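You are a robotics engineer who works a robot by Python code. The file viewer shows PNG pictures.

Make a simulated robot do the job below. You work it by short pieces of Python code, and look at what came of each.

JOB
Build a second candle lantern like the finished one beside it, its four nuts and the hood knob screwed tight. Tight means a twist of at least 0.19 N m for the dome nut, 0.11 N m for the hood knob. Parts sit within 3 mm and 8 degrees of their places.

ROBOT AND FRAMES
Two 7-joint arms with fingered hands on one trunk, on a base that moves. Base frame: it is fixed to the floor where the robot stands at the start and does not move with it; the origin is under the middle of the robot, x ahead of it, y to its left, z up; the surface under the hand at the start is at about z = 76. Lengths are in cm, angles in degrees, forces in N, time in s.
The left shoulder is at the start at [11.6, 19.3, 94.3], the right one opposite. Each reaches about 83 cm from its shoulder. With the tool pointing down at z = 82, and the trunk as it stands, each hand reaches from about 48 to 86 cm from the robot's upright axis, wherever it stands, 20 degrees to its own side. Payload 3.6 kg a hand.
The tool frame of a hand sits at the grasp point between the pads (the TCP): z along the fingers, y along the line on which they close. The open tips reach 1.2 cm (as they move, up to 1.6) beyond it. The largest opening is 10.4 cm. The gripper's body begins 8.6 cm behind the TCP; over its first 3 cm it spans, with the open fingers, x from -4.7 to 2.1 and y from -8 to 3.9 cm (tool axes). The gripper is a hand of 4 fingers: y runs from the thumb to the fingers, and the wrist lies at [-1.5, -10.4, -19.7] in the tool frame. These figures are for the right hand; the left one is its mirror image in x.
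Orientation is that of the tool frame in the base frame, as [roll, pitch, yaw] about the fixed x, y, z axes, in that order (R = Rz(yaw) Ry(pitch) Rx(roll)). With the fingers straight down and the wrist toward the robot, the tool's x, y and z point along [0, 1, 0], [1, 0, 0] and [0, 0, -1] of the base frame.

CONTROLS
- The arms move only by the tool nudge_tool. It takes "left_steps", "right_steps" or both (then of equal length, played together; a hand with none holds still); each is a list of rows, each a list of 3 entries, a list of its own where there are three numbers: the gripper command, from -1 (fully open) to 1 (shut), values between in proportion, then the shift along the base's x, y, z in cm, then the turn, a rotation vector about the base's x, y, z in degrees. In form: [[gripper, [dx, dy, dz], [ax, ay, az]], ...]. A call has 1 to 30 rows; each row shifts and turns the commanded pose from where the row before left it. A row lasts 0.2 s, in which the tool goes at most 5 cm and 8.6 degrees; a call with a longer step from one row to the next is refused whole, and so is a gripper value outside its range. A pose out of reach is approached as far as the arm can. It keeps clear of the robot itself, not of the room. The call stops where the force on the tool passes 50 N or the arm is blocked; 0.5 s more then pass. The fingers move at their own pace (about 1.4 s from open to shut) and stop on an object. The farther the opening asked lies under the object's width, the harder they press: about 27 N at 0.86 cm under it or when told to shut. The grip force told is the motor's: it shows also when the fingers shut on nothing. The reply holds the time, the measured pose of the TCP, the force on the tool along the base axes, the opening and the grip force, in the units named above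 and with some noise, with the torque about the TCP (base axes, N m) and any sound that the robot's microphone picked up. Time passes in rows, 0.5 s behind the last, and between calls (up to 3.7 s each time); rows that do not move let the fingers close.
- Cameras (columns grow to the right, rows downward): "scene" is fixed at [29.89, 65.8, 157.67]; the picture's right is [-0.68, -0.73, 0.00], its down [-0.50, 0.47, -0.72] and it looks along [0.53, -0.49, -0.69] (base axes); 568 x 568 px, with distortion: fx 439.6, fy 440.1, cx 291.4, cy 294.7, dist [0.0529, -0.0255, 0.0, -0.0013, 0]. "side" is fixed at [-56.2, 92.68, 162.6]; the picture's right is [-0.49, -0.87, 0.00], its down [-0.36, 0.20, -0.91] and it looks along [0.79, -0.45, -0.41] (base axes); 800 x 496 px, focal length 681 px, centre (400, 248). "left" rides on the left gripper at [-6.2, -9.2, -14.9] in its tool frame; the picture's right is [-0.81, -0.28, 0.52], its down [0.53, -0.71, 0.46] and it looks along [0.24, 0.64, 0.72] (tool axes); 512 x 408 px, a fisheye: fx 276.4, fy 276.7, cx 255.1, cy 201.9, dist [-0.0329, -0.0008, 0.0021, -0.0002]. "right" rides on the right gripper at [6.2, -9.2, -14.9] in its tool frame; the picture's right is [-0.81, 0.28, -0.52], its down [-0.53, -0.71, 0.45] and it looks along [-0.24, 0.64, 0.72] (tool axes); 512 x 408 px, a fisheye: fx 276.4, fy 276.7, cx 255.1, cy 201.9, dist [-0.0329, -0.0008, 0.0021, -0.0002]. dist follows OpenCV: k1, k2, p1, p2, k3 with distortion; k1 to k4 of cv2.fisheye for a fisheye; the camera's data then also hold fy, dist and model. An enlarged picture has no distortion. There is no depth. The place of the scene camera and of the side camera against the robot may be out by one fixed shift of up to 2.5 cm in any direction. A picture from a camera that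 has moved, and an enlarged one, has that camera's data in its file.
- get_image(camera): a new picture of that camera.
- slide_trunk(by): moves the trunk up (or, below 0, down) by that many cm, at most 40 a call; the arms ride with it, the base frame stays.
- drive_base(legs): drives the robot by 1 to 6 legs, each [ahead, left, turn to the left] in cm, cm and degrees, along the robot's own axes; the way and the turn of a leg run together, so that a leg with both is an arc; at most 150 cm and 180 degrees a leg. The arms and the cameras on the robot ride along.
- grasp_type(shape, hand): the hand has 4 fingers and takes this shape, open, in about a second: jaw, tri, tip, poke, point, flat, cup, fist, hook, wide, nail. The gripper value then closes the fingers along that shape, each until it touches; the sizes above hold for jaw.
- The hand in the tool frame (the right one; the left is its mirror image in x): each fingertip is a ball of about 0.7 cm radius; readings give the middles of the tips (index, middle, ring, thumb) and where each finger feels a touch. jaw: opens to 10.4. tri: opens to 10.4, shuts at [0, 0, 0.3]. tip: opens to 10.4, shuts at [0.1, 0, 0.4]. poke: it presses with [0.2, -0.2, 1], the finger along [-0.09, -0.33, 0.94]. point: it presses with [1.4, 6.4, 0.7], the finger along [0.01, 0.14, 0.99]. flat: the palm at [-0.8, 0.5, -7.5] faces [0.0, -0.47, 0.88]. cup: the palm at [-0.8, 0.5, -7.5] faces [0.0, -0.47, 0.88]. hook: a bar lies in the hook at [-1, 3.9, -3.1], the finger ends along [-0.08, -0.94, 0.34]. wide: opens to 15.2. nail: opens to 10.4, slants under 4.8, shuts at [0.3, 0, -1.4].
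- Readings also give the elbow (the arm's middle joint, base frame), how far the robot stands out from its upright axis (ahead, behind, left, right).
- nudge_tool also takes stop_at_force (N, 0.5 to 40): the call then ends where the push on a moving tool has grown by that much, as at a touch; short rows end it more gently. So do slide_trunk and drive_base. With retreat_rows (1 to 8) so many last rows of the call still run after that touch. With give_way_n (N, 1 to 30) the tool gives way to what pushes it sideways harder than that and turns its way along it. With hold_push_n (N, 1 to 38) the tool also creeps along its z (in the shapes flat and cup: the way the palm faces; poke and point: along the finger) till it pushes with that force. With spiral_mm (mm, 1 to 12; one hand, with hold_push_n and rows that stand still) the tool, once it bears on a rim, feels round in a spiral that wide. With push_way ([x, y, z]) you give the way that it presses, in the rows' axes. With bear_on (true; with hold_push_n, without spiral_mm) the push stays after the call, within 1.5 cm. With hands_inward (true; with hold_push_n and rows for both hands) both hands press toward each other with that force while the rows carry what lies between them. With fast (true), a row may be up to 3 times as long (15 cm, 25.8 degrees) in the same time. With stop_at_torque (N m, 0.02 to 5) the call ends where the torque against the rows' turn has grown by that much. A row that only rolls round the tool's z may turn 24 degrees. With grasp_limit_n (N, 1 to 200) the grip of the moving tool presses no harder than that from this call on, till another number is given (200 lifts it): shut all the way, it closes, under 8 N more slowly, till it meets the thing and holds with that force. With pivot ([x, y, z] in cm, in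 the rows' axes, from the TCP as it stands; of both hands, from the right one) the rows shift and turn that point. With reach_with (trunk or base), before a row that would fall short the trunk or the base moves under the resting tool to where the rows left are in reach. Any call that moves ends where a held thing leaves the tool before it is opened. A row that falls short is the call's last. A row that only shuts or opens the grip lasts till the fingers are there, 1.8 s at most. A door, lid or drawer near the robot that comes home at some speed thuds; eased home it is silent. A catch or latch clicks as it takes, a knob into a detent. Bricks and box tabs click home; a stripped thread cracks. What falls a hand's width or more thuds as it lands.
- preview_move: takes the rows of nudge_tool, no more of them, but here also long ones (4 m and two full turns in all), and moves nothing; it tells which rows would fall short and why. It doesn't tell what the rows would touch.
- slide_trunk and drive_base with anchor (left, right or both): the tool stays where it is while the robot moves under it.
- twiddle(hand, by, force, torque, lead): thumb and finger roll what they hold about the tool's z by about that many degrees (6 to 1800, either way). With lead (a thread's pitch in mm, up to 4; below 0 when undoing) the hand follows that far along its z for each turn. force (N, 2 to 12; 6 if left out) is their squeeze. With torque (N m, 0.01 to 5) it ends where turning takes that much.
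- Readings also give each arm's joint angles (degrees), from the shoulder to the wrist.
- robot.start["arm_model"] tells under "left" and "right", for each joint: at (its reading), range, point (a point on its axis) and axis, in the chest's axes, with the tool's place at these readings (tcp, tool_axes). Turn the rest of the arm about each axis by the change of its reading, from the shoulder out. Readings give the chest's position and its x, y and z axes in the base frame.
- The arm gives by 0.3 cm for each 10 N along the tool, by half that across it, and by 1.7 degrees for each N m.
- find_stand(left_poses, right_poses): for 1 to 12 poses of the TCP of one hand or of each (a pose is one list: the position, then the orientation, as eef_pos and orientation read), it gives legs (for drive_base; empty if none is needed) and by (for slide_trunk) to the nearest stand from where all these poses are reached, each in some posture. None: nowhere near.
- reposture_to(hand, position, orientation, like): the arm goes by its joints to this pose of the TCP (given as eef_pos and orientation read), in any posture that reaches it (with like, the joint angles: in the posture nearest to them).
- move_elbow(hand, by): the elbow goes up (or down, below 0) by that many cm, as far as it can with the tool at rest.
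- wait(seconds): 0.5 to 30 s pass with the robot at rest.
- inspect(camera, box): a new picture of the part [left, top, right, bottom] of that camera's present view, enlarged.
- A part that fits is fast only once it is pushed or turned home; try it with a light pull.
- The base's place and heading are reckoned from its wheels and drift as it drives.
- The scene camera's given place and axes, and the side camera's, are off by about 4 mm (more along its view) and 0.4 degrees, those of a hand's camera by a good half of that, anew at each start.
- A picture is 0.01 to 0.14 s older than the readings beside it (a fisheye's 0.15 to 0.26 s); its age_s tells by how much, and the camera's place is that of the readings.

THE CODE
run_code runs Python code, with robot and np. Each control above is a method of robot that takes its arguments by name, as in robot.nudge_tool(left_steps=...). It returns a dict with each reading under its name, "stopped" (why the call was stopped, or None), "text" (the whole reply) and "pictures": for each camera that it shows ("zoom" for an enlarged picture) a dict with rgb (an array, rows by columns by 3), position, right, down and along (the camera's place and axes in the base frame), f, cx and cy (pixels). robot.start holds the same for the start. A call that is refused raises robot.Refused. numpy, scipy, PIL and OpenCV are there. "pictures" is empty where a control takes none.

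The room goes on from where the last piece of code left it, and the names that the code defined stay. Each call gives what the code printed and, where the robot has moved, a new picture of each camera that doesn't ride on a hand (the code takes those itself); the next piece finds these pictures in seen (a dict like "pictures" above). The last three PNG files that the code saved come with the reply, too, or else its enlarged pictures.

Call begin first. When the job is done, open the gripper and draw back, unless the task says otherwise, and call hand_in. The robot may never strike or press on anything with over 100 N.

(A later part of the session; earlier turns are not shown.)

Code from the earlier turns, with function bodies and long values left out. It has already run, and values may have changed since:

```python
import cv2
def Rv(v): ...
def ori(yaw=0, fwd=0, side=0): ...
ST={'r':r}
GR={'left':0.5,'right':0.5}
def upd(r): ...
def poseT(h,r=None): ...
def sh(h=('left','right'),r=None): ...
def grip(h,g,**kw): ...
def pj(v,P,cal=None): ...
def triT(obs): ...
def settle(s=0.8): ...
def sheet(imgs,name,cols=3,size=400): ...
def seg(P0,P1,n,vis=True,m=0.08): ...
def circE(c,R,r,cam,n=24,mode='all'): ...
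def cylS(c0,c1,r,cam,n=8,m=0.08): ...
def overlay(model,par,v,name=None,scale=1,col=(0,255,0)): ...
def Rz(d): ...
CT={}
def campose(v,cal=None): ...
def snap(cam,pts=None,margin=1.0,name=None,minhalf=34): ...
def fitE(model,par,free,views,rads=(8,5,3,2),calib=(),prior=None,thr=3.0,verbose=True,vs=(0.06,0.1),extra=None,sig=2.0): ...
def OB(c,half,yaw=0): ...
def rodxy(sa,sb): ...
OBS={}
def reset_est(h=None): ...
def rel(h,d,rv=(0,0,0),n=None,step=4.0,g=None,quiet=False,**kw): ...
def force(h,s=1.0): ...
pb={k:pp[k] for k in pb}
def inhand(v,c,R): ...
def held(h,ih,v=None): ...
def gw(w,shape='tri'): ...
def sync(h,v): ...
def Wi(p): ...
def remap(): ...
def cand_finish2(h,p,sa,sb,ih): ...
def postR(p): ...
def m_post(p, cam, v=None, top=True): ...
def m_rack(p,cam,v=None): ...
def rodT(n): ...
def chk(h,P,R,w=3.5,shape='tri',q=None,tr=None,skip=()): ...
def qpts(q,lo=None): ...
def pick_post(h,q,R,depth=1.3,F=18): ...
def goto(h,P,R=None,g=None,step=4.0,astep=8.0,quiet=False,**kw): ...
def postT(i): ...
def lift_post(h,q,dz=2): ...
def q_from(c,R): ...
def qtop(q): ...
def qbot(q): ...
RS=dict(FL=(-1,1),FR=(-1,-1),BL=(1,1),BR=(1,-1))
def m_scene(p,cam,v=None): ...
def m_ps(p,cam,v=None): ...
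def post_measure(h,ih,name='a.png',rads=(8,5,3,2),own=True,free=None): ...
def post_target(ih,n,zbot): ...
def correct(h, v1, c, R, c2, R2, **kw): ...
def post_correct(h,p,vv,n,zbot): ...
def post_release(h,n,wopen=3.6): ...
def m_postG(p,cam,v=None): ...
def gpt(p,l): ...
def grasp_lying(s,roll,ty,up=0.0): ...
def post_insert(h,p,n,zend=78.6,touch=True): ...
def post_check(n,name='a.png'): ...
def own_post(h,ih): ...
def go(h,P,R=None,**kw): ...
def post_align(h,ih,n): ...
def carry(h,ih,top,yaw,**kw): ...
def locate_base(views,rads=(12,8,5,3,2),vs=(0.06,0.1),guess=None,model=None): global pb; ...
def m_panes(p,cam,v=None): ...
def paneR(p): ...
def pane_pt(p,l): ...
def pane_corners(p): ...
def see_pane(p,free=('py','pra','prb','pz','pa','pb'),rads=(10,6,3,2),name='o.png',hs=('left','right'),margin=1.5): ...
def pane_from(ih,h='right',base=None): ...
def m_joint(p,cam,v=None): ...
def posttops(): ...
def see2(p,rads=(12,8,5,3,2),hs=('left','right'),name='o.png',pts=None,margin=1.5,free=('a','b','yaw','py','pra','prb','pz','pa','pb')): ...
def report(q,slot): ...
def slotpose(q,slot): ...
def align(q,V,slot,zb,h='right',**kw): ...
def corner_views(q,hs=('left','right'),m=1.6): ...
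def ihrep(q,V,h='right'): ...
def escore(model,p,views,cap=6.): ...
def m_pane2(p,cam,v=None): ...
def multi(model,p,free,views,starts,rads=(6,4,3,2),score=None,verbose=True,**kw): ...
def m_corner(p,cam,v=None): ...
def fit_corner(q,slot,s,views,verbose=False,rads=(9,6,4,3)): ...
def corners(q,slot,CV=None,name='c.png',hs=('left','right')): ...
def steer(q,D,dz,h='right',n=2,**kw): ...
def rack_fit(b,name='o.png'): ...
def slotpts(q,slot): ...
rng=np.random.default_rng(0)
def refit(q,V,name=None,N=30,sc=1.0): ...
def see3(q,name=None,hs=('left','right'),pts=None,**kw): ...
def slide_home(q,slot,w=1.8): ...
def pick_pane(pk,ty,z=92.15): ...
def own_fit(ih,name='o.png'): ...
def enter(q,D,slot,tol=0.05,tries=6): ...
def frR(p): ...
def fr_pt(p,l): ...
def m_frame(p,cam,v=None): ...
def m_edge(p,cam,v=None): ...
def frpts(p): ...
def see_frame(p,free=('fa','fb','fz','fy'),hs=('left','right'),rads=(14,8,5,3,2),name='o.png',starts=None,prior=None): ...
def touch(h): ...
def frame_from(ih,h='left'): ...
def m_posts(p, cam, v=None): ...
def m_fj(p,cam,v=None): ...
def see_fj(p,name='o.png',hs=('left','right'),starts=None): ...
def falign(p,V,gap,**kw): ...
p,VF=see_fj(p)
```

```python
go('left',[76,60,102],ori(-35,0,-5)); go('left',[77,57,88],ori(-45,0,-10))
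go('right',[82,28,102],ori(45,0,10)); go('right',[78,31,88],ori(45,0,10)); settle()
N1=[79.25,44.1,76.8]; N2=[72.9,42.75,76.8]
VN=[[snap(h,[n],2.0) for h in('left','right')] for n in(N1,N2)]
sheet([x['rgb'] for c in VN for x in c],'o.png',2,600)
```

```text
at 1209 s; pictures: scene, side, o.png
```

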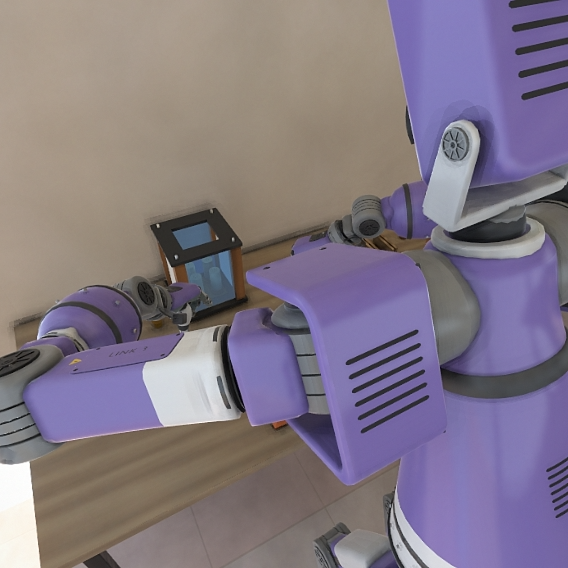

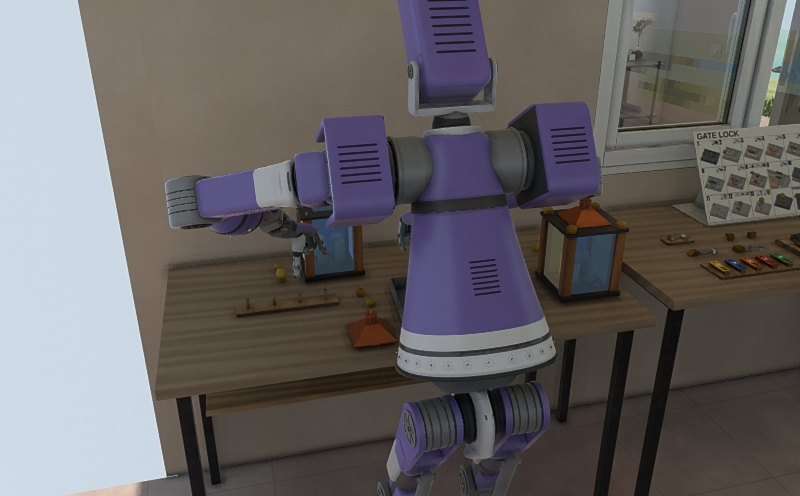

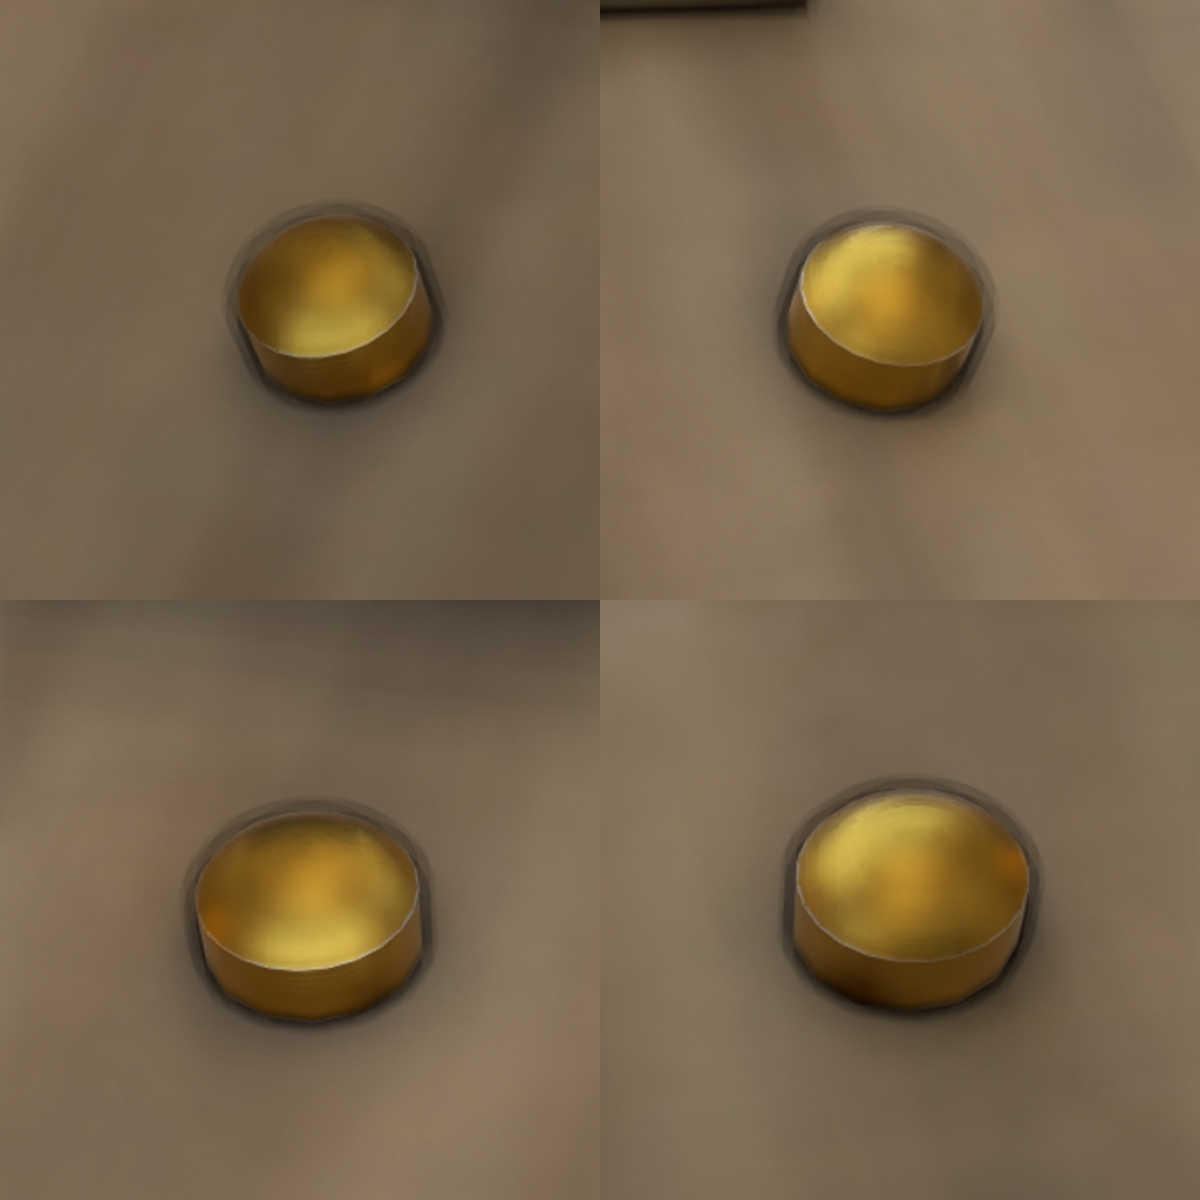

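```python
def nutR(p): return Rv([p.get('nra',0),p.get('nrb',0),0])
def m_nut(p,cam,v=None):
    R=nutR(p); b=np.array([p['na'],p['nb'],p['nz']]); t=b+R[:,2]*p['nh']; up=((cam-t)@R[:,2])>0
    L=circE(b,R,p['nr'],cam,40,'front' if ((cam-b)@R[:,2])>0 else 'all')+circE(t,R,p['nr'],cam,40,'front')+cylS(b,t,p['nr'],cam,6)
    return L
PN=[]
for i,(V,uv) in enumerate(zip(VN,[[(328,286),(891-600,296)],[(307,892-600),(913-600,878-600)]])):
    X,e=triT([(x,u_*512/600,w_*512/600) for x,(u_,w_) in zip(V,uv)]); print(X,e)
    n=dict(na=X[0],nb=X[1],nz=76.0,nh=X[2]-76,nr=1.2)
    n=fitE(m_nut,n,['na','nb','nz','nh','nr'],V,rads=(16,10,6,4,3),thr=2); PN.append(n)
    for x in V: x['ov']=overlay(m_nut,n,x,scale=1.5)
sheet([x['ov'] for c in VN for x in c],'o.png',2,500)
```

```text
[78.79 43.98 77.01] [0.1, 0.1]
na=78.822(0.07) nb=44.004(0.07) nz=75.823(0.11) nh=1.195(0.02) nr=1.236(0.01) | n,med [(46, 0.32), (47, 0.57)]
[72.74 42.77 77.  ] [0.11, 0.11]
na=72.771(0.06) nb=42.783(0.07) nz=75.941(0.10) nh=1.077(0.02) nr=1.237(0.01) | n,med [(48, 0.66), (46, 0.57)]
at 1209 s; pictures: o.png
```

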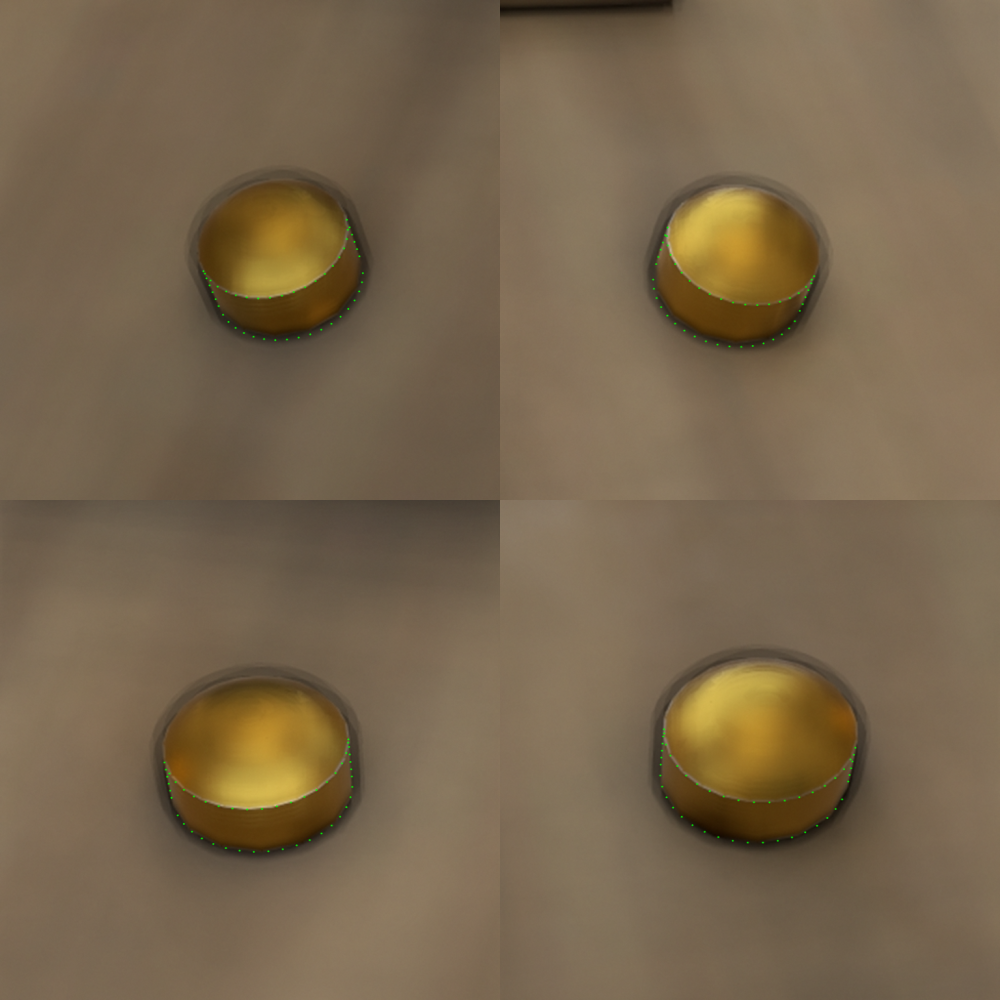

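```python
NUT=dict(nh=1.02,nr=1.235)
def pick_nut(h,n,yaw,f=7):
    R=ori(yaw); sx=1 if h=='right' else -1
    P=np.array([n['na'],n['nb'],77.2])-(R@np.array([0.08*sx,-0.03,0]))
    go(h,P+[0,0,5],R,g=gw(3.3)); go(h,P+[0,0,0.7],R,step=1.5); settle(0.5)
    v=snap(h,[[n['na'],n['nb'],76.6]],2.0); sync(h,v); go(h,P+[0,0,0.6],R)
    r=rel(h,[0,0,-1.0],n=10,stop_at_force=2.5,quiet=True); print(r['stopped'] is not None,poseT(h)[0],force(h)[0])
    grip(h,1,grasp_limit_n=f,hold_push_n=2); settle(0.5); sh(h); print(ST['r'][h+'_fingertips'],touch(h))
print(chk('right',[78.8,44,77.2],ori(30),3.3,'tip'))
pick_nut('right',PN[0],30)
V=[snap(h,[[78.8,44,77]],2.6) for h in('left','right')]; sheet([x['rgb'] for x in V],'o.png',2,600)
```

```text
(0.0, [69, 11, -83, 75, 24, -50, 47], [(5.5, 'top', 12), (6.1, 'rodFR', 12), (10.9, 'rodFL', 26)])
True [78.9  44.03 77.32] [ 0.05 -0.61  0.2 ]
right t=1218 stop None T [78.95 44.04 77.33] rv [ 0.1 -0.2 30. ] F [0.5 0.5 2.9] M [ 0.05  0.   -0.05] w 1.71 f 6.9 j [ 69  11 -84  75  24 -50  48]
[[0.03, 1.62, 0.37], [-0.83, -0.3, -5.62], [-2.48, -0.61, -6.36], [-0.01, -1.67, 0.32]] [[0.15, 1.41, 0.65], None, None, [0.13, -1.18, 0.22]]
at 1218 s; pictures: scene, side, o.png
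```

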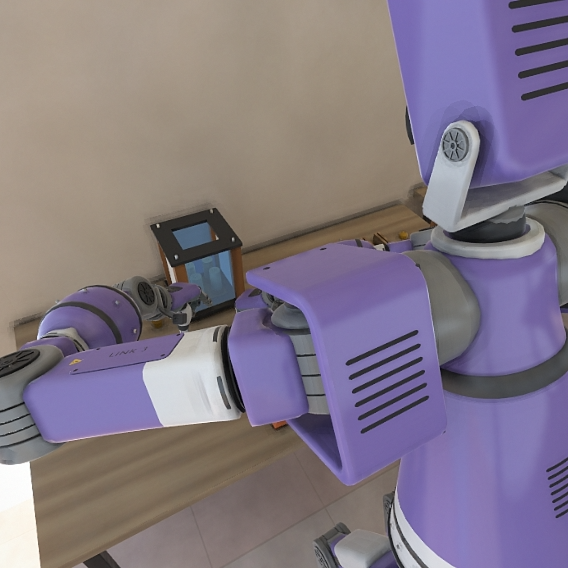

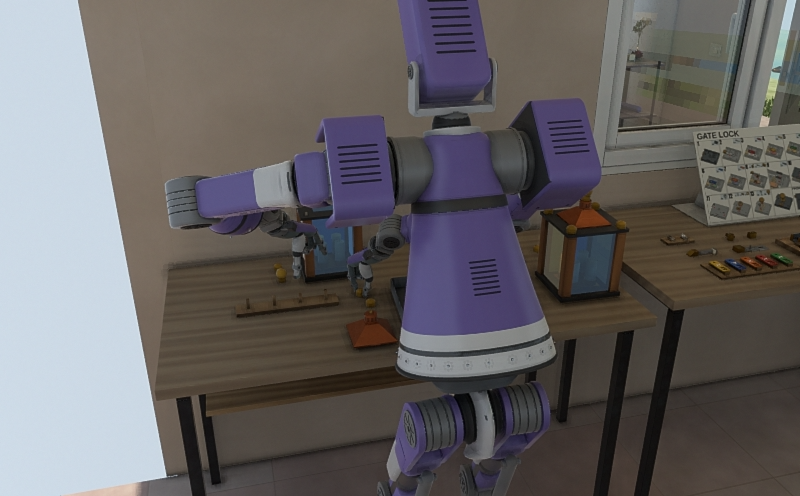

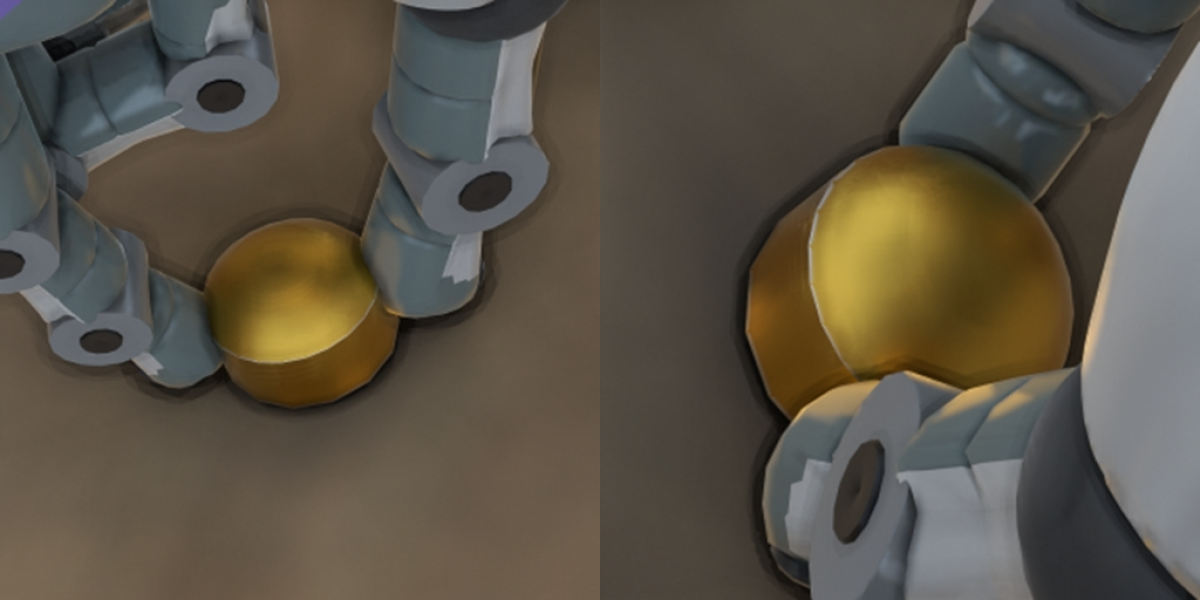

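```python
rel('right',[0,0,2.5],n=5); settle(1); print(ST['r']['right_fingertips'],touch('right'))
def see_nut(n,free=('na','nb','nz','nra','nrb'),hs=('left','right'),name='o.png',m=2.4,N=12,extra=None):
    c=[[n['na'],n['nb'],n['nz']+0.5]]+(extra or []); V=[snap(h,c,m) for h in hs]
    for v in V:
        g=v['rgb'].astype(float); fing=(g[...,2]>g[...,0]*0.92)&(g.sum(2)>150); v['mask']=cv2.dilate(cv2.morphologyEx(fing.astype(np.uint8),cv2.MORPH_OPEN,np.ones((7,7),np.uint8)),np.ones((7,7),np.uint8))>0
    S=[{}]+[dict(zip(('na','nb','nz','nra','nrb'),rng.normal(size=5)*np.array([.1,.1,.1,3,3]))) for _ in range(N)]
    n=dict(dict(nra=0,nrb=0),**n); n=multi(m_nut,n,free,V,S,rads=(14,9,6,4,3),thr=1.5)
    if name: sheet([overlay(m_nut,n,x,scale=1.5) for x in V],name,2,600)
    return n,V
n=dict(PN[0],**NUT); n['nz']=78.5
n,V=see_nut(n)
```

```text
right t=1219 stop None T [79.09 44.01 79.58] rv [ 0.  -0.1 30. ] F [-1.1  0.  -0.9] M [0.01 0.03 0.  ] w 1.7 f 7.1 j [ 71  12 -83  79  26 -53  48]
[[0.03, 1.62, 0.37], [-0.83, -0.16, -5.89], [-2.51, -0.48, -6.67], [-0.01, -1.67, 0.32]] [[0.02, 1.15, 0.33], None, None, [0.06, -1.17, 0.13]]
score 2.53 {'na': 78.83, 'nb': 43.99, 'nz': 78.55, 'nra': -1.54, 'nrb': 3.22}
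at 1220 s; pictures: scene, side, o.png
```

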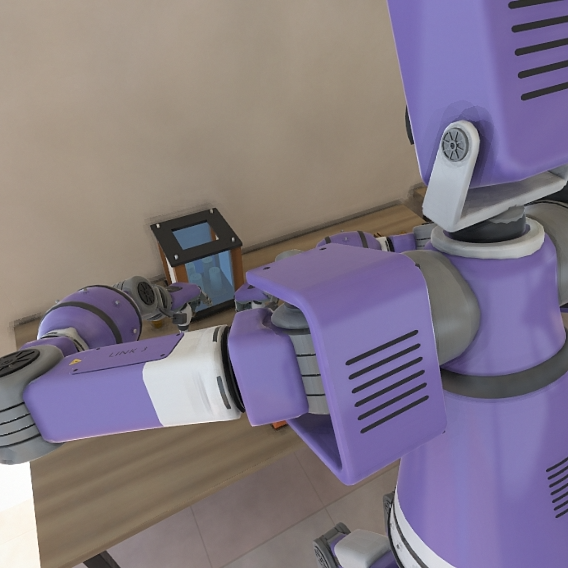

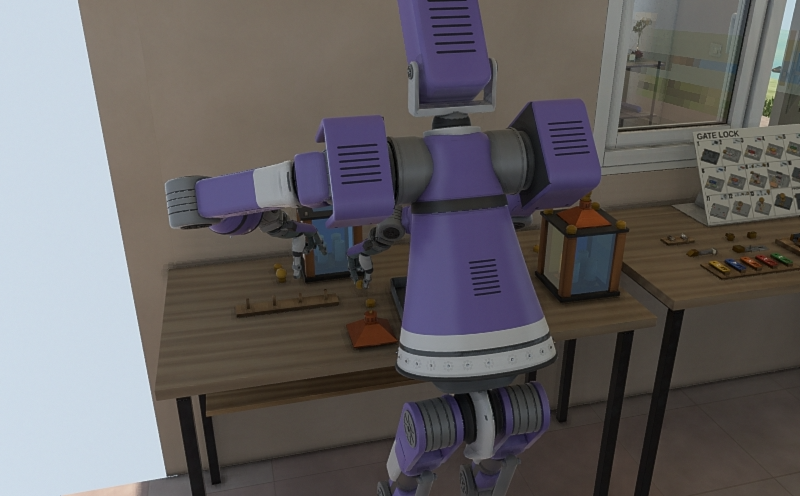

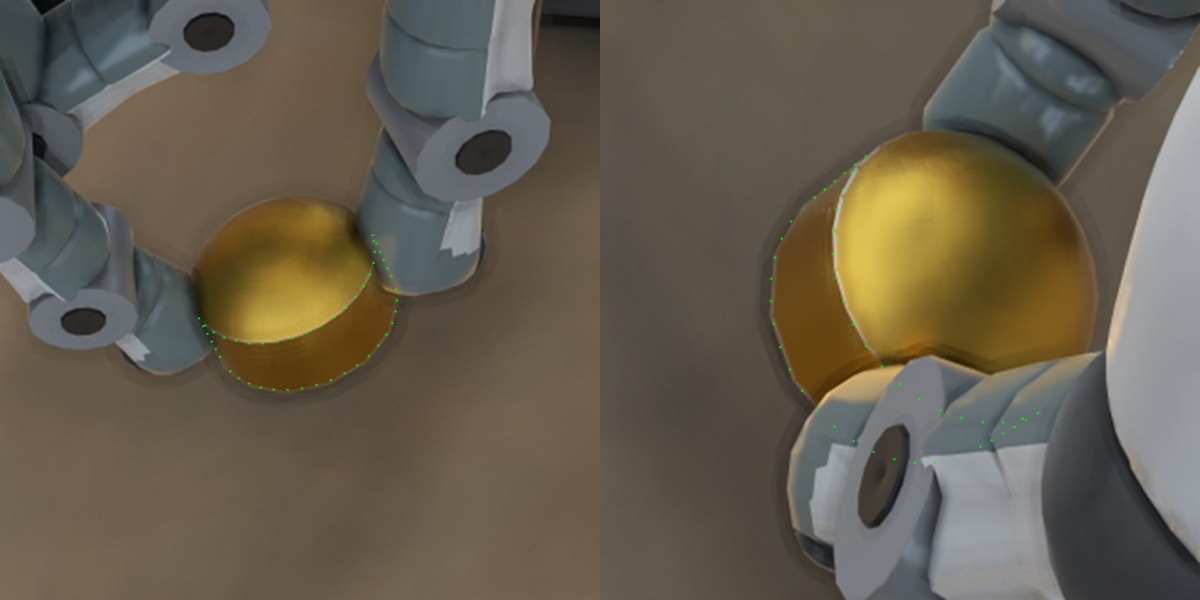

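```python
ihn=inhand(V[1],[n['na'],n['nb'],n['nz']],nutR(n)); print(ihn[0])
def campos(h,P,R): return np.array(P)+R@CT[h][0]
def viewq(h,P,R,X):
    c=campos(h,P,R); d=np.array(X)-c; D=np.linalg.norm(d); l=(R@CT[h][1]).T@d/D
    return 'cam',c.round(0).tolist(),'dist %.0f elev %.0f azim %.0f img %.2f %.2f'%(D,np.degrees(np.arcsin(-d[2]/D)),np.degrees(np.arctan2(d[1],d[0])),l[0]/l[2],l[1]/l[2])
def stud(nm,z=96.2): return np.array([*rodxy(*RS[nm]),z])
X=stud('FR')
for P,R in [([90,62,102],ori(-50,15,-25)),([88,58,101],ori(-45,20,-30)),([84,56,99],ori(-45,25,-25))]:
    print(chk('left',P,R,3.8,'tip'),viewq('left',P,R,X))
go('right',[80,43,100.5],ori(30),step=1.5)
```

```text
[ 0.09 -0.19  0.99]
(0.0, [82, 59, -65, 71, 135, -43, -63], [(6.7, 'rodFL', 24), (7.2, 'top', 24), (13.3, 'rodBL', 24)]) ('cam', [76.0, 70.0, 111.0], 'dist 35 elev 25 azim -61 img 0.44 -0.13')
(0.0, [72, 63, -62, 87, 136, -25, -59], [(4.4, 'top', 23), (4.5, 'rodFL', 23), (13.6, 'rodFR', 24)]) ('cam', [73.0, 65.0, 109.0], 'dist 32 elev 23 azim -51 img 0.40 -0.03')
(0.01, [66, 69, -64, 102, 121, -10, -49], [(5.1, 'rodFL', 24), (5.3, 'top', 24), (11.7, 'rodFR', 24)]) ('cam', [68.0, 62.0, 106.0], 'dist 32 elev 18 azim -40 img 0.25 -0.07')
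at 1223 s; pictures: scene, side
```

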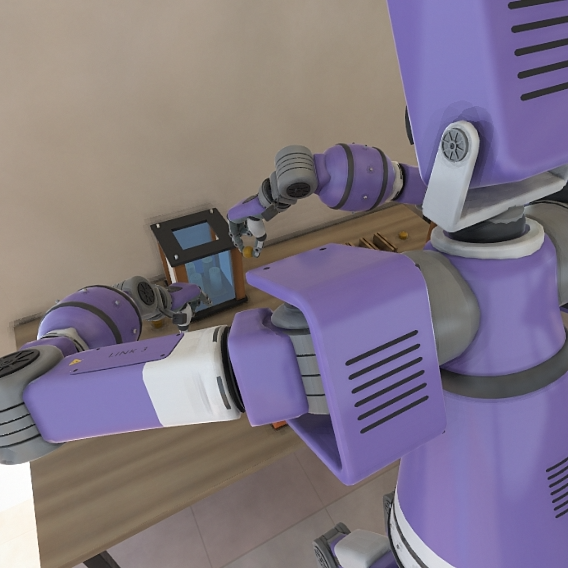

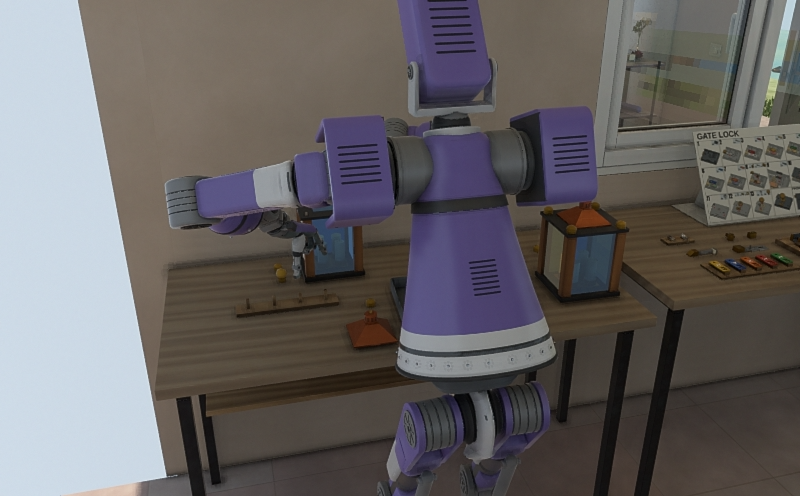

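```python
go('left',[77,62,102],ori(-48,8,-18)); go('left',[90,62,102.5],ori(-50,15,-25)); sh('left')
def nut_from(ih,h):
    c,R=held(h,ih); z=R[:,2]; return dict(NUT,na=c[0],nb=c[1],nz=c[2],nra=-np.degrees(z[1]),nrb=np.degrees(z[0]))
def nut_tool(ih,c,yaw,level=False):
    R=ori(yaw)
    if level:
        z=(R@ih[1])[:,2]; ax=np.cross(z,[0,0,1.]); R=Rv(np.degrees(ax))@R
    return np.array(c,float)-R@ih[0],R
P,R=nut_tool(ihn,stud('FR',98.4),30); go('right',P+[0,0,1],R,step=1.5); go('right',P,R); settle(1)
def m_stud(p,cam,v=None):
    q_=np.array([p['sa'],p['sb'],p['sz']])
    L=cylS(q_-[0,0,0.75],q_-[0,0,0.15],0.295,cam,8)+circE(q_,np.eye(3),0.245,cam,16,'back')
    if 'na' in p:
        out=[]; R=nutR(p); b=np.array([p['na'],p['nb'],p['nz']]); lc=(cam-b)@R
        for P,T,vis in L:
            l=(P-b)@R; t=(0-l[:,2])/(lc[2]-l[:,2]); x=l+t[:,None]*(lc-l); out.append((P,T,vis&~(np.linalg.norm(x[:,:2],axis=1)<p['nr']+0.08)))
        L=out
    return L
def m_ns(p,cam,v=None): return m_nut(p,cam,v)+m_stud(p,cam,v)
def see_ns(n,s,name='o.png',m=2.0):
    n,V=see_nut(n,name=None,m=m,extra=[list(s-[0,0,0.5])])
    for v in V:
        uv=pj(v,np.array([s-[0,0,0.4]]))[0]; mk=v['mask'].astype(np.uint8); rad=np.linalg.norm(pj(v,np.array([s+campose(v)[1][:,0]*0.9]))[0]-pj(v,np.array([s]))[0])
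        cv2.circle(mk,(int(uv[0]),int(uv[1])),int(rad),0,-1); v['mask']=mk>0
    p=dict(n,sa=s[0],sb=s[1],sz=s[2])
    S=[{}]+[dict(zip(('sa','sb','sz'),rng.normal(size=3)*0.12)) for _ in range(14)]
    p=multi(m_stud,p,('sa','sb','sz'),V,S,rads=(14,8,5,3),thr=2,vs=None,verbose=False)
    p=fitE(m_ns,p,['na','nb','nz','nra','nrb','sa','sb','sz'],V,rads=(5,3,3),thr=1.5)
    print('  nut-stud %.3f %.3f gap %.2f'%(p['na']-p['sa'],p['nb']-p['sb'],p['nz']-p['sz']))
    if name: sheet([overlay(m_ns,p,x,scale=1.5) for x in V],name,2,700)
    return p,V
n=nut_from(ihn,'right'); n,V=see_ns(n,stud('FR',96.3))
```

```text
left t=1226 stop None T [ 89.94  61.96 102.31] rv [-16.6 -24.8 -45.9] F [-0.2 -0.1  0.5] M [ 0.01  0.   -0.03] w 9.88 f 0.0 j [ 83  59 -67  71 136 -43 -64]
score 2.36 {'na': 91.12, 'nb': 42.17, 'nz': 98.2, 'nra': 0.2, 'nrb': 1.8}
na=91.113(0.07) nb=42.169(0.07) nz=98.206(0.09) nra=0.217(0.68) nrb=1.637(0.57) sa=91.063(0.08) sb=42.086(0.07) sz=95.948(0.10) | n,med [(56, 0.48), (47, 0.28)]
  nut-stud 0.050 0.083 gap 2.26
at 1229 s; pictures: scene, side, o.png
```

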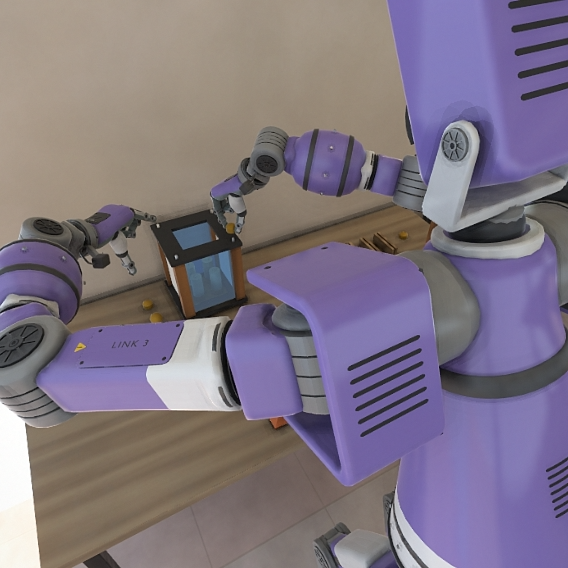

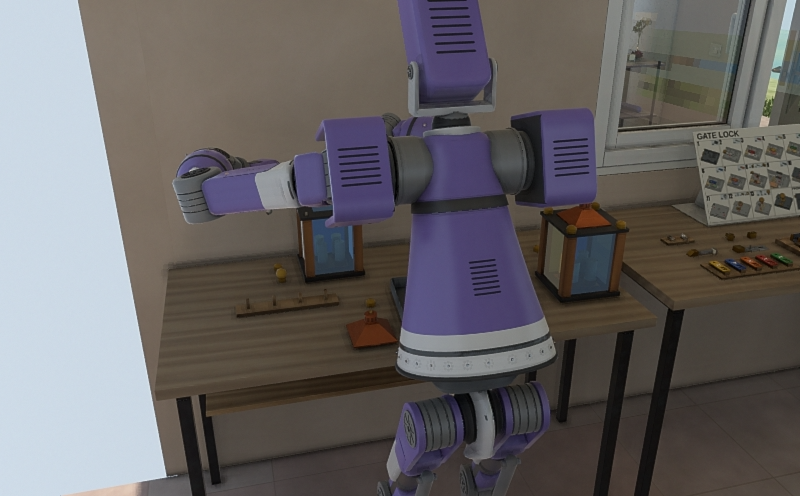

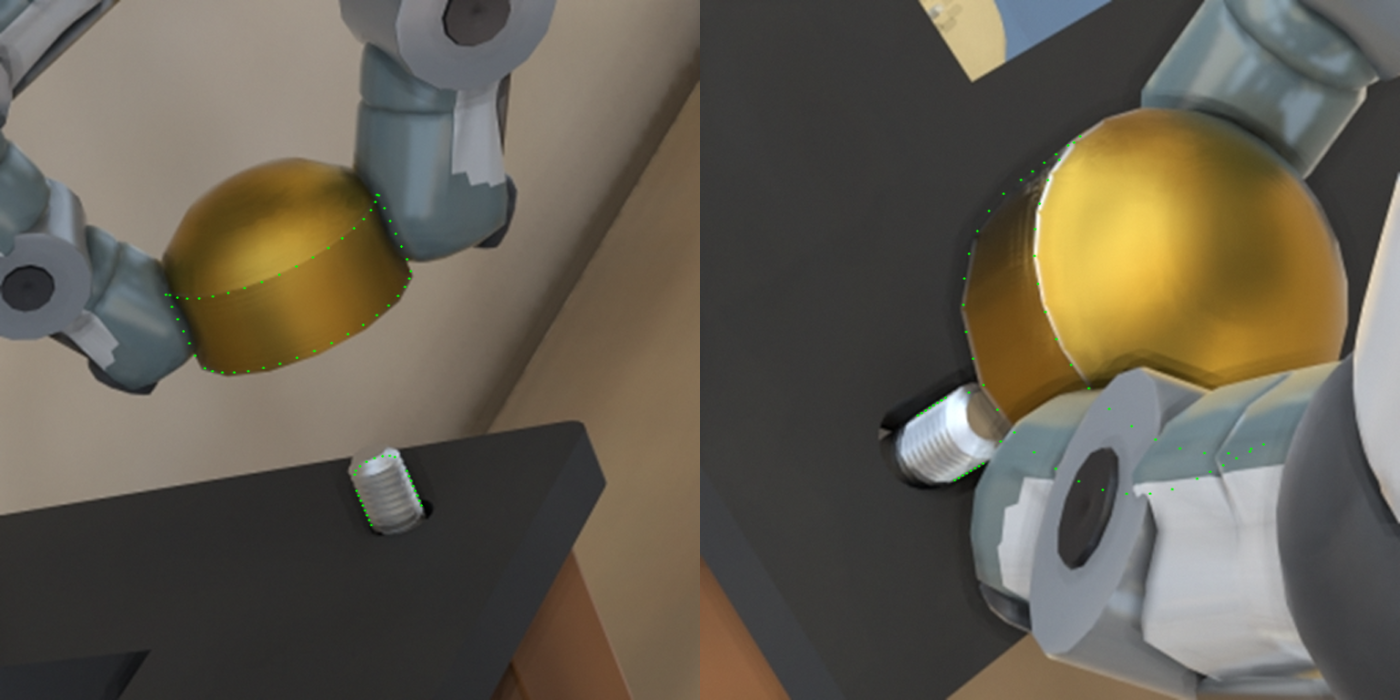

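```python
grip('left',gw(2))
d=[n['sa']-n['na'],n['sb']-n['nb'],-1.3]; s=np.array([n['sa'],n['sb'],96.15])
rel('right',d,n=4,quiet=True); settle(0.6)
n=dict(n,na=s[0],nb=s[1],nz=n['nz']-1.3)
n,V=see_nut(n,name=None,m=2.0,extra=[list(s-[0,0,0.5])])
for v in V: v['mask'][:]=v['mask']
sheet([overlay(m_ns,dict(n,sa=s[0],sb=s[1],sz=s[2]),x,scale=1.5) for x in V],'o1.png',2,600); print(n['na']-s[0],n['nb']-s[1],n['nz']-s[2])
r=rel('right',[0,0,-1.4],n=14,stop_at_force=2.5); print(force('right'),touch('right'))
n['nz']=96.05
n,V=see_nut(n,m=2.2); print(n['na']-s[0],n['nb']-s[1],n['nz']-s[2])
```

```text
score 2.43 {'na': 91.03, 'nb': 42.06, 'nz': 96.91, 'nra': -0.17, 'nrb': 2.35}
-0.033071042043900434 -0.021492960956479124 0.7648485523805135
right t=1236 stop None T [91.13 42.1  96.69] rv [-0.1 -0.1 30.1] F [ 0.2 -0.6  1.6] M [ 0.01 -0.06  0.  ] w 1.82 f 7.2 j [ 90   8 -71  65  50 -61  25]
(array([-0.15,  0.58,  2.  ]), array([-0.01, -0.  , -0.01])) [[0.09, 1.1, 0.38], None, None, [0.12, -1.21, 0.21]]
score 1.70 {'na': 90.93, 'nb': 42.06, 'nz': 96.08, 'nra': -0.14, 'nrb': 0.69}
-0.13776328516169656 -0.02587771327522148 -0.07190805037484438
at 1237 s; pictures: scene, side, o1.png, o.png
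```

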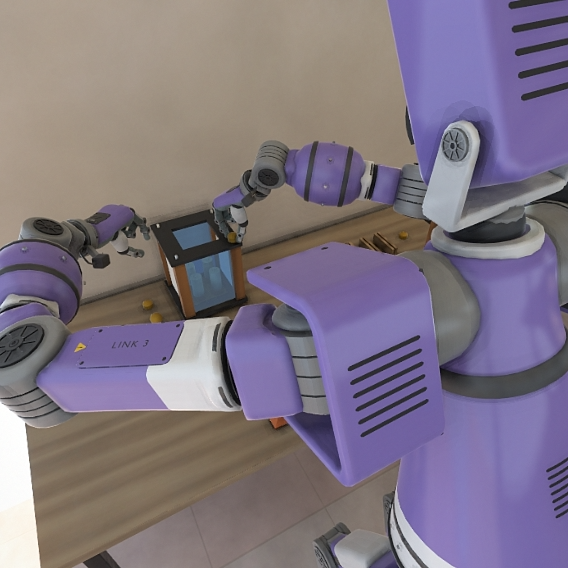

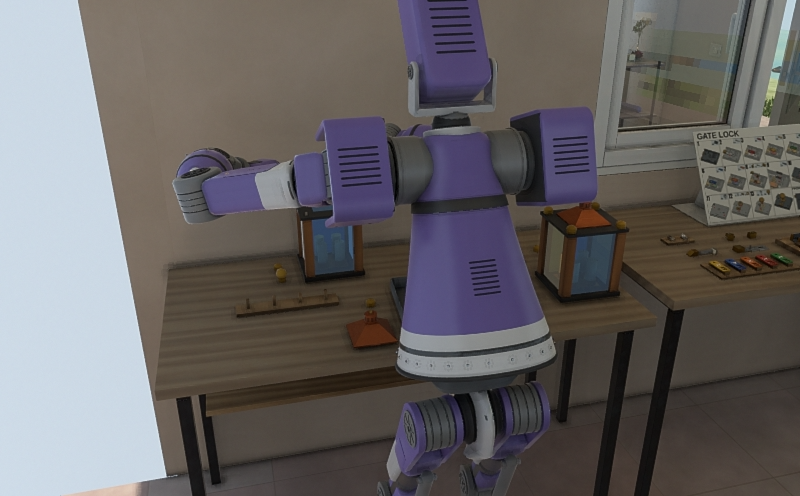

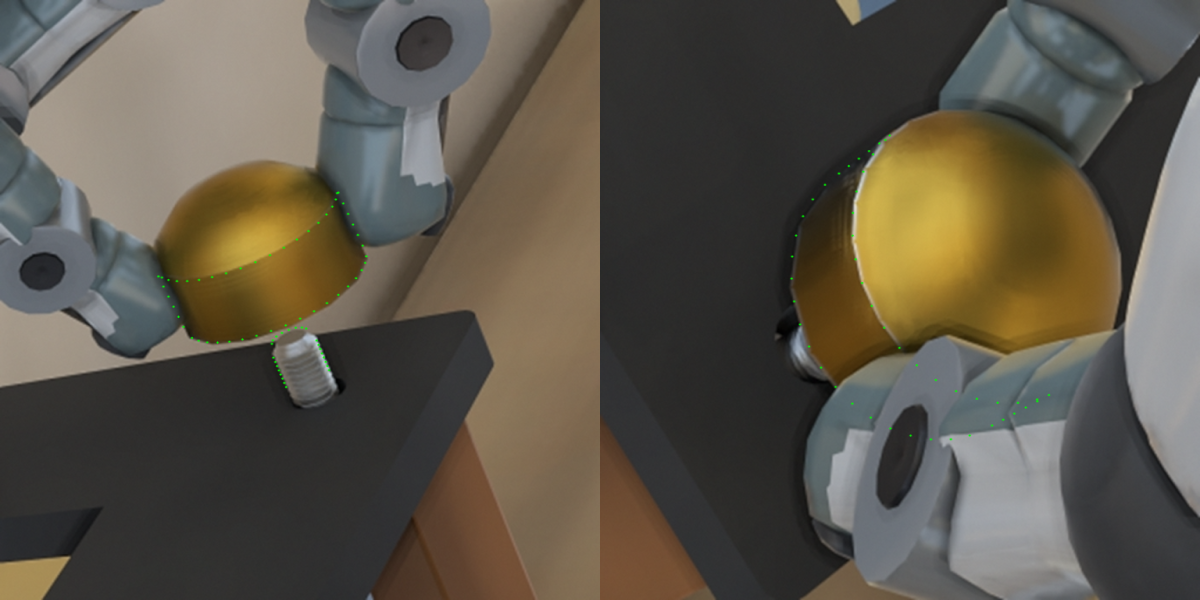

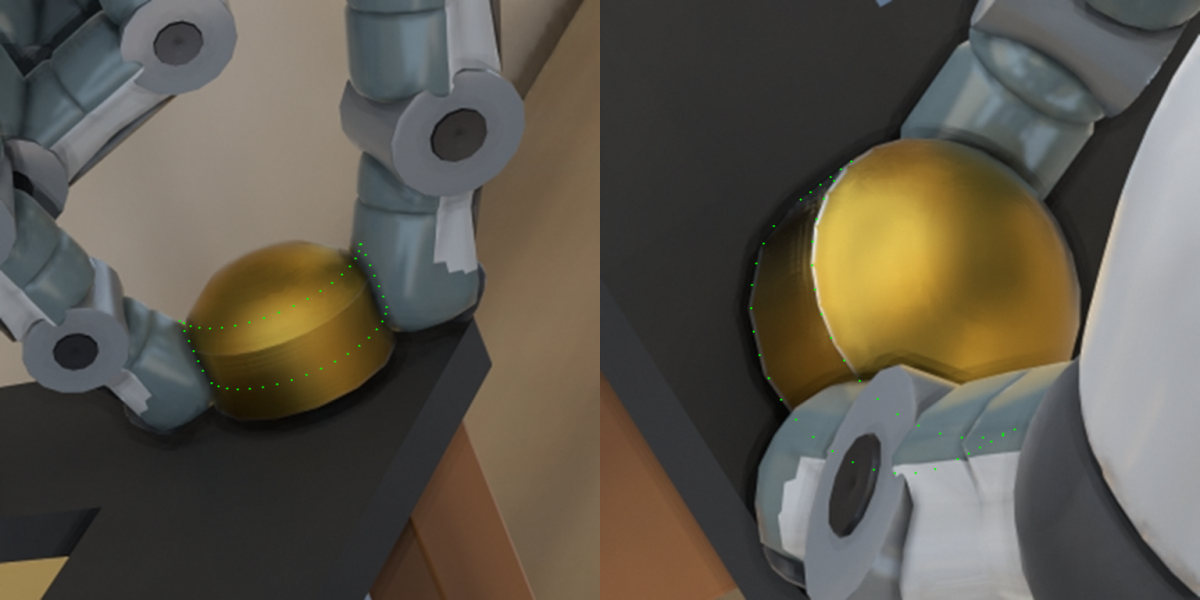

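```python
n['nz']=95.65; n['na'],n['nb']=s[:2]
n,V=see_nut(n,m=2.2,name=None); print(n['na']-s[0],n['nb']-s[1],n['nz'])
r=upd(robot.twiddle(hand='right',by=360,force=6,torque=0.1,lead=1.0)); print(r['text'])
```

```text
score 2.18 {'na': 91.07, 'nb': 42.08, 'nz': 95.66, 'nra': 0.9, 'nrb': 1.62}
0.0033879737576683056 -0.0018415929796589126 95.66050631565095
time_s: 1257.9
left_eef_pos: [102.6, 37.45, 102.31]
left_orientation: [151.5, 5.0, 27.4]
left_contact_force: [0.1, -0.4, 0.0]
left_moment: [-0.03, -0.03, 0.01]
left_gripper_width: 2.22
left_finger_force: 0.1
left_shape: tip
left_fingertips: [[0.03, 1.75, 0.41], [0.76, -0.27, -4.65], [2.48, -0.72, -5.57], [-0.01, -1.93, 0.31]]
left_joint angles: [83.3, 58.8, -67.6, 71.2, 136.4, -42.8, -63.8]
left_elbow: [69.25, 64.79, 117.65]
right_eef_pos: [98.7, 17.95, 96.7]
right_orientation: [180.0, 0.1, 105.6]
right_contact_force: [0.0, -0.6, -0.4]
right_moment: [0.01, -0.01, -0.01]
right_gripper_width: 2.41
right_finger_force: 0.1
right_shape: tip
right_fingertips: [[0.32, 1.95, 0.58], [-0.69, -0.12, -5.02], [-2.46, -0.57, -6.0], [-0.4, -2.05, 0.3]]
right_joint angles: [89.7, 7.7, -70.7, 64.4, 50.4, -61.1, 24.4]
right_elbow: [64.69, -1.07, 115.13]
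trunk travel left (down, up): [-47.4, 6.2]
robot x, y, heading: [36.7, 27.38, -15.2]
stands out: [67.7, 26.0, 53.5, 28.3]
chest position: [39.36, 26.61, 125.63]
chest axes: [[0.9082, -0.2454, -0.339], [0.2608, 0.9654, 0.0], [0.3272, -0.0884, 0.9408]]
fingers rolled: 361.0
strokes: 10
at 1258 s; pictures: scene, side, 1997_zoom.png, 1999_zoom.png
```

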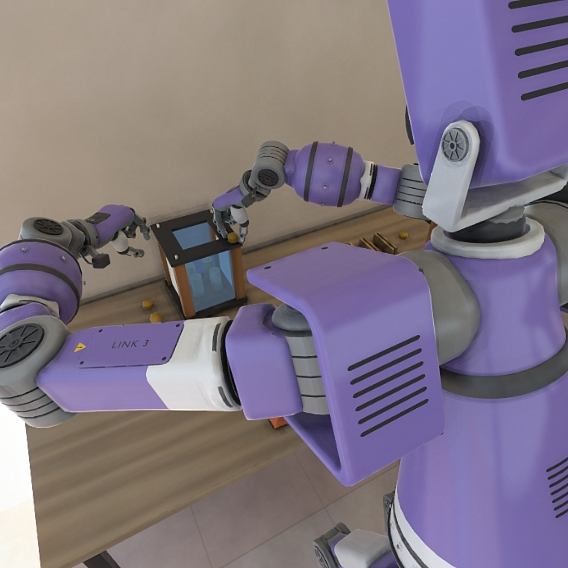

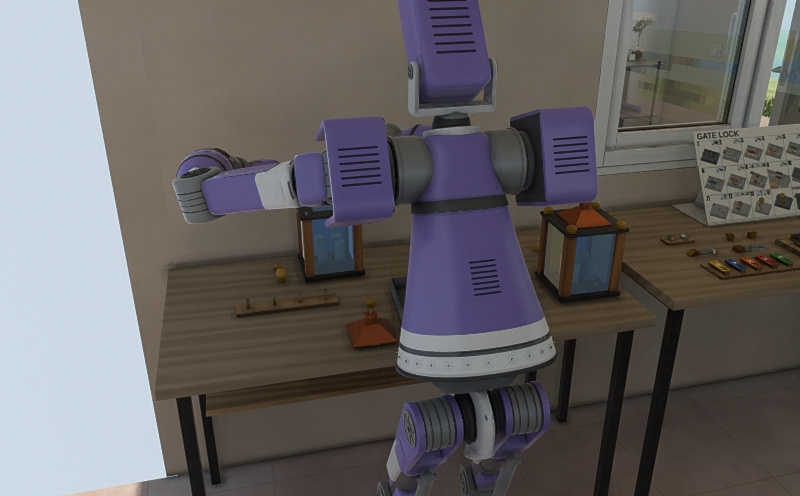

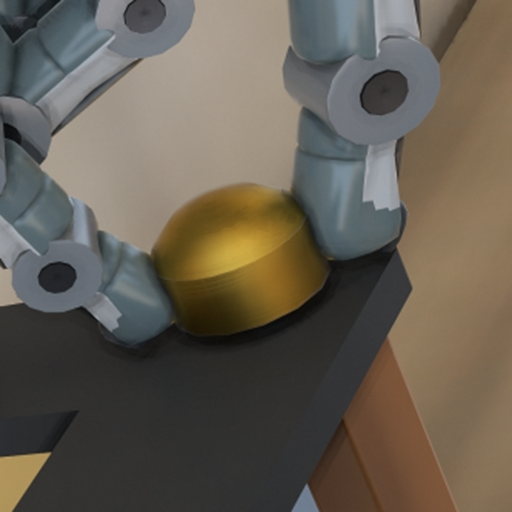

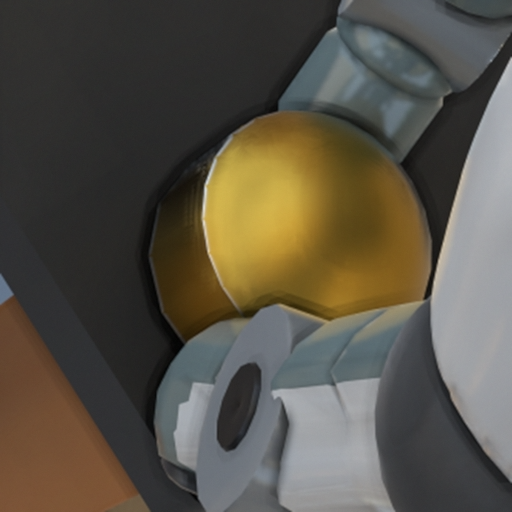

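```python
reset_est('right'); GR['right']=gw(2.41)
def m_fcorner(p,cam,v=None):
    # frame edges near one corner (ka,kb signs), top at fz
    R=Rz(p['fy']); c=np.array([p['fa'],p['fb'],p['fz']]); sa,sb=p['ksa'],p['ksb']; l=(cam-c)@R; L=[]; t=p['ft']; o=8.5
    va=sa*l[0]>o; vb=sb*l[1]>o
    L.append(seg(c+R@[sa*o,sb*3.5,0],c+R@[sa*o,sb*8.1,0],24,True,0)); L.append(seg(c+R@[sa*o,sb*3.5,-t],c+R@[sa*o,sb*8.1,-t],24,va,0))
    L.append(seg(c+R@[sa*3.5,sb*o,0],c+R@[sa*8.1,sb*o,0],24,True,0)); L.append(seg(c+R@[sa*3.5,sb*o,-t],c+R@[sa*8.1,sb*o,-t],24,vb,0))
    return L
def nut_gap(nm,n,h='left',name='o.png',keep=None):
    v=snap(h,[stud(nm,96.0)],2.4)
    g=v['rgb'].astype(float); fing=(g[...,2]>g[...,0]*0.98)&(g.sum(2)>230); v['mask']=cv2.dilate(cv2.morphologyEx(fing.astype(np.uint8),cv2.MORPH_OPEN,np.ones((7,7),np.uint8)),np.ones((7,7),np.uint8))>0
    m=multi(m_nut,dict(n,nra=0,nrb=0),('na','nb','nz'),[v],[dict(nz=z) for z in(-.3,-.2,-.1,0,.1)],rads=(10,6,4,3),thr=1.5,vs=None,prior=dict(na=.05,nb=.05,nz=1),verbose=False)
    if keep is not None: keep.append(v)
    overlay(m_nut,m,v,name,scale=1.5); return m,v
LV=[V[0]]
m,v=nut_gap('FR',n,keep=LV); print(m)
sheet([LV[0]['rgb'],overlay(m_nut,m,v)],'o.png',2,700)
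```

```text
{'nra': 0, 'nrb': 0, 'nh': 1.02, 'nr': 1.235, 'na': np.float64(91.03978193467113), 'nb': np.float64(42.085537764462586), 'nz': np.float64(95.54652214228955), 'sa': np.float64(91.06323676700791), 'sb': np.float64(42.085894023217506), 'sz': np.float64(95.94757682632743)}
at 1258 s; pictures: o.png
```

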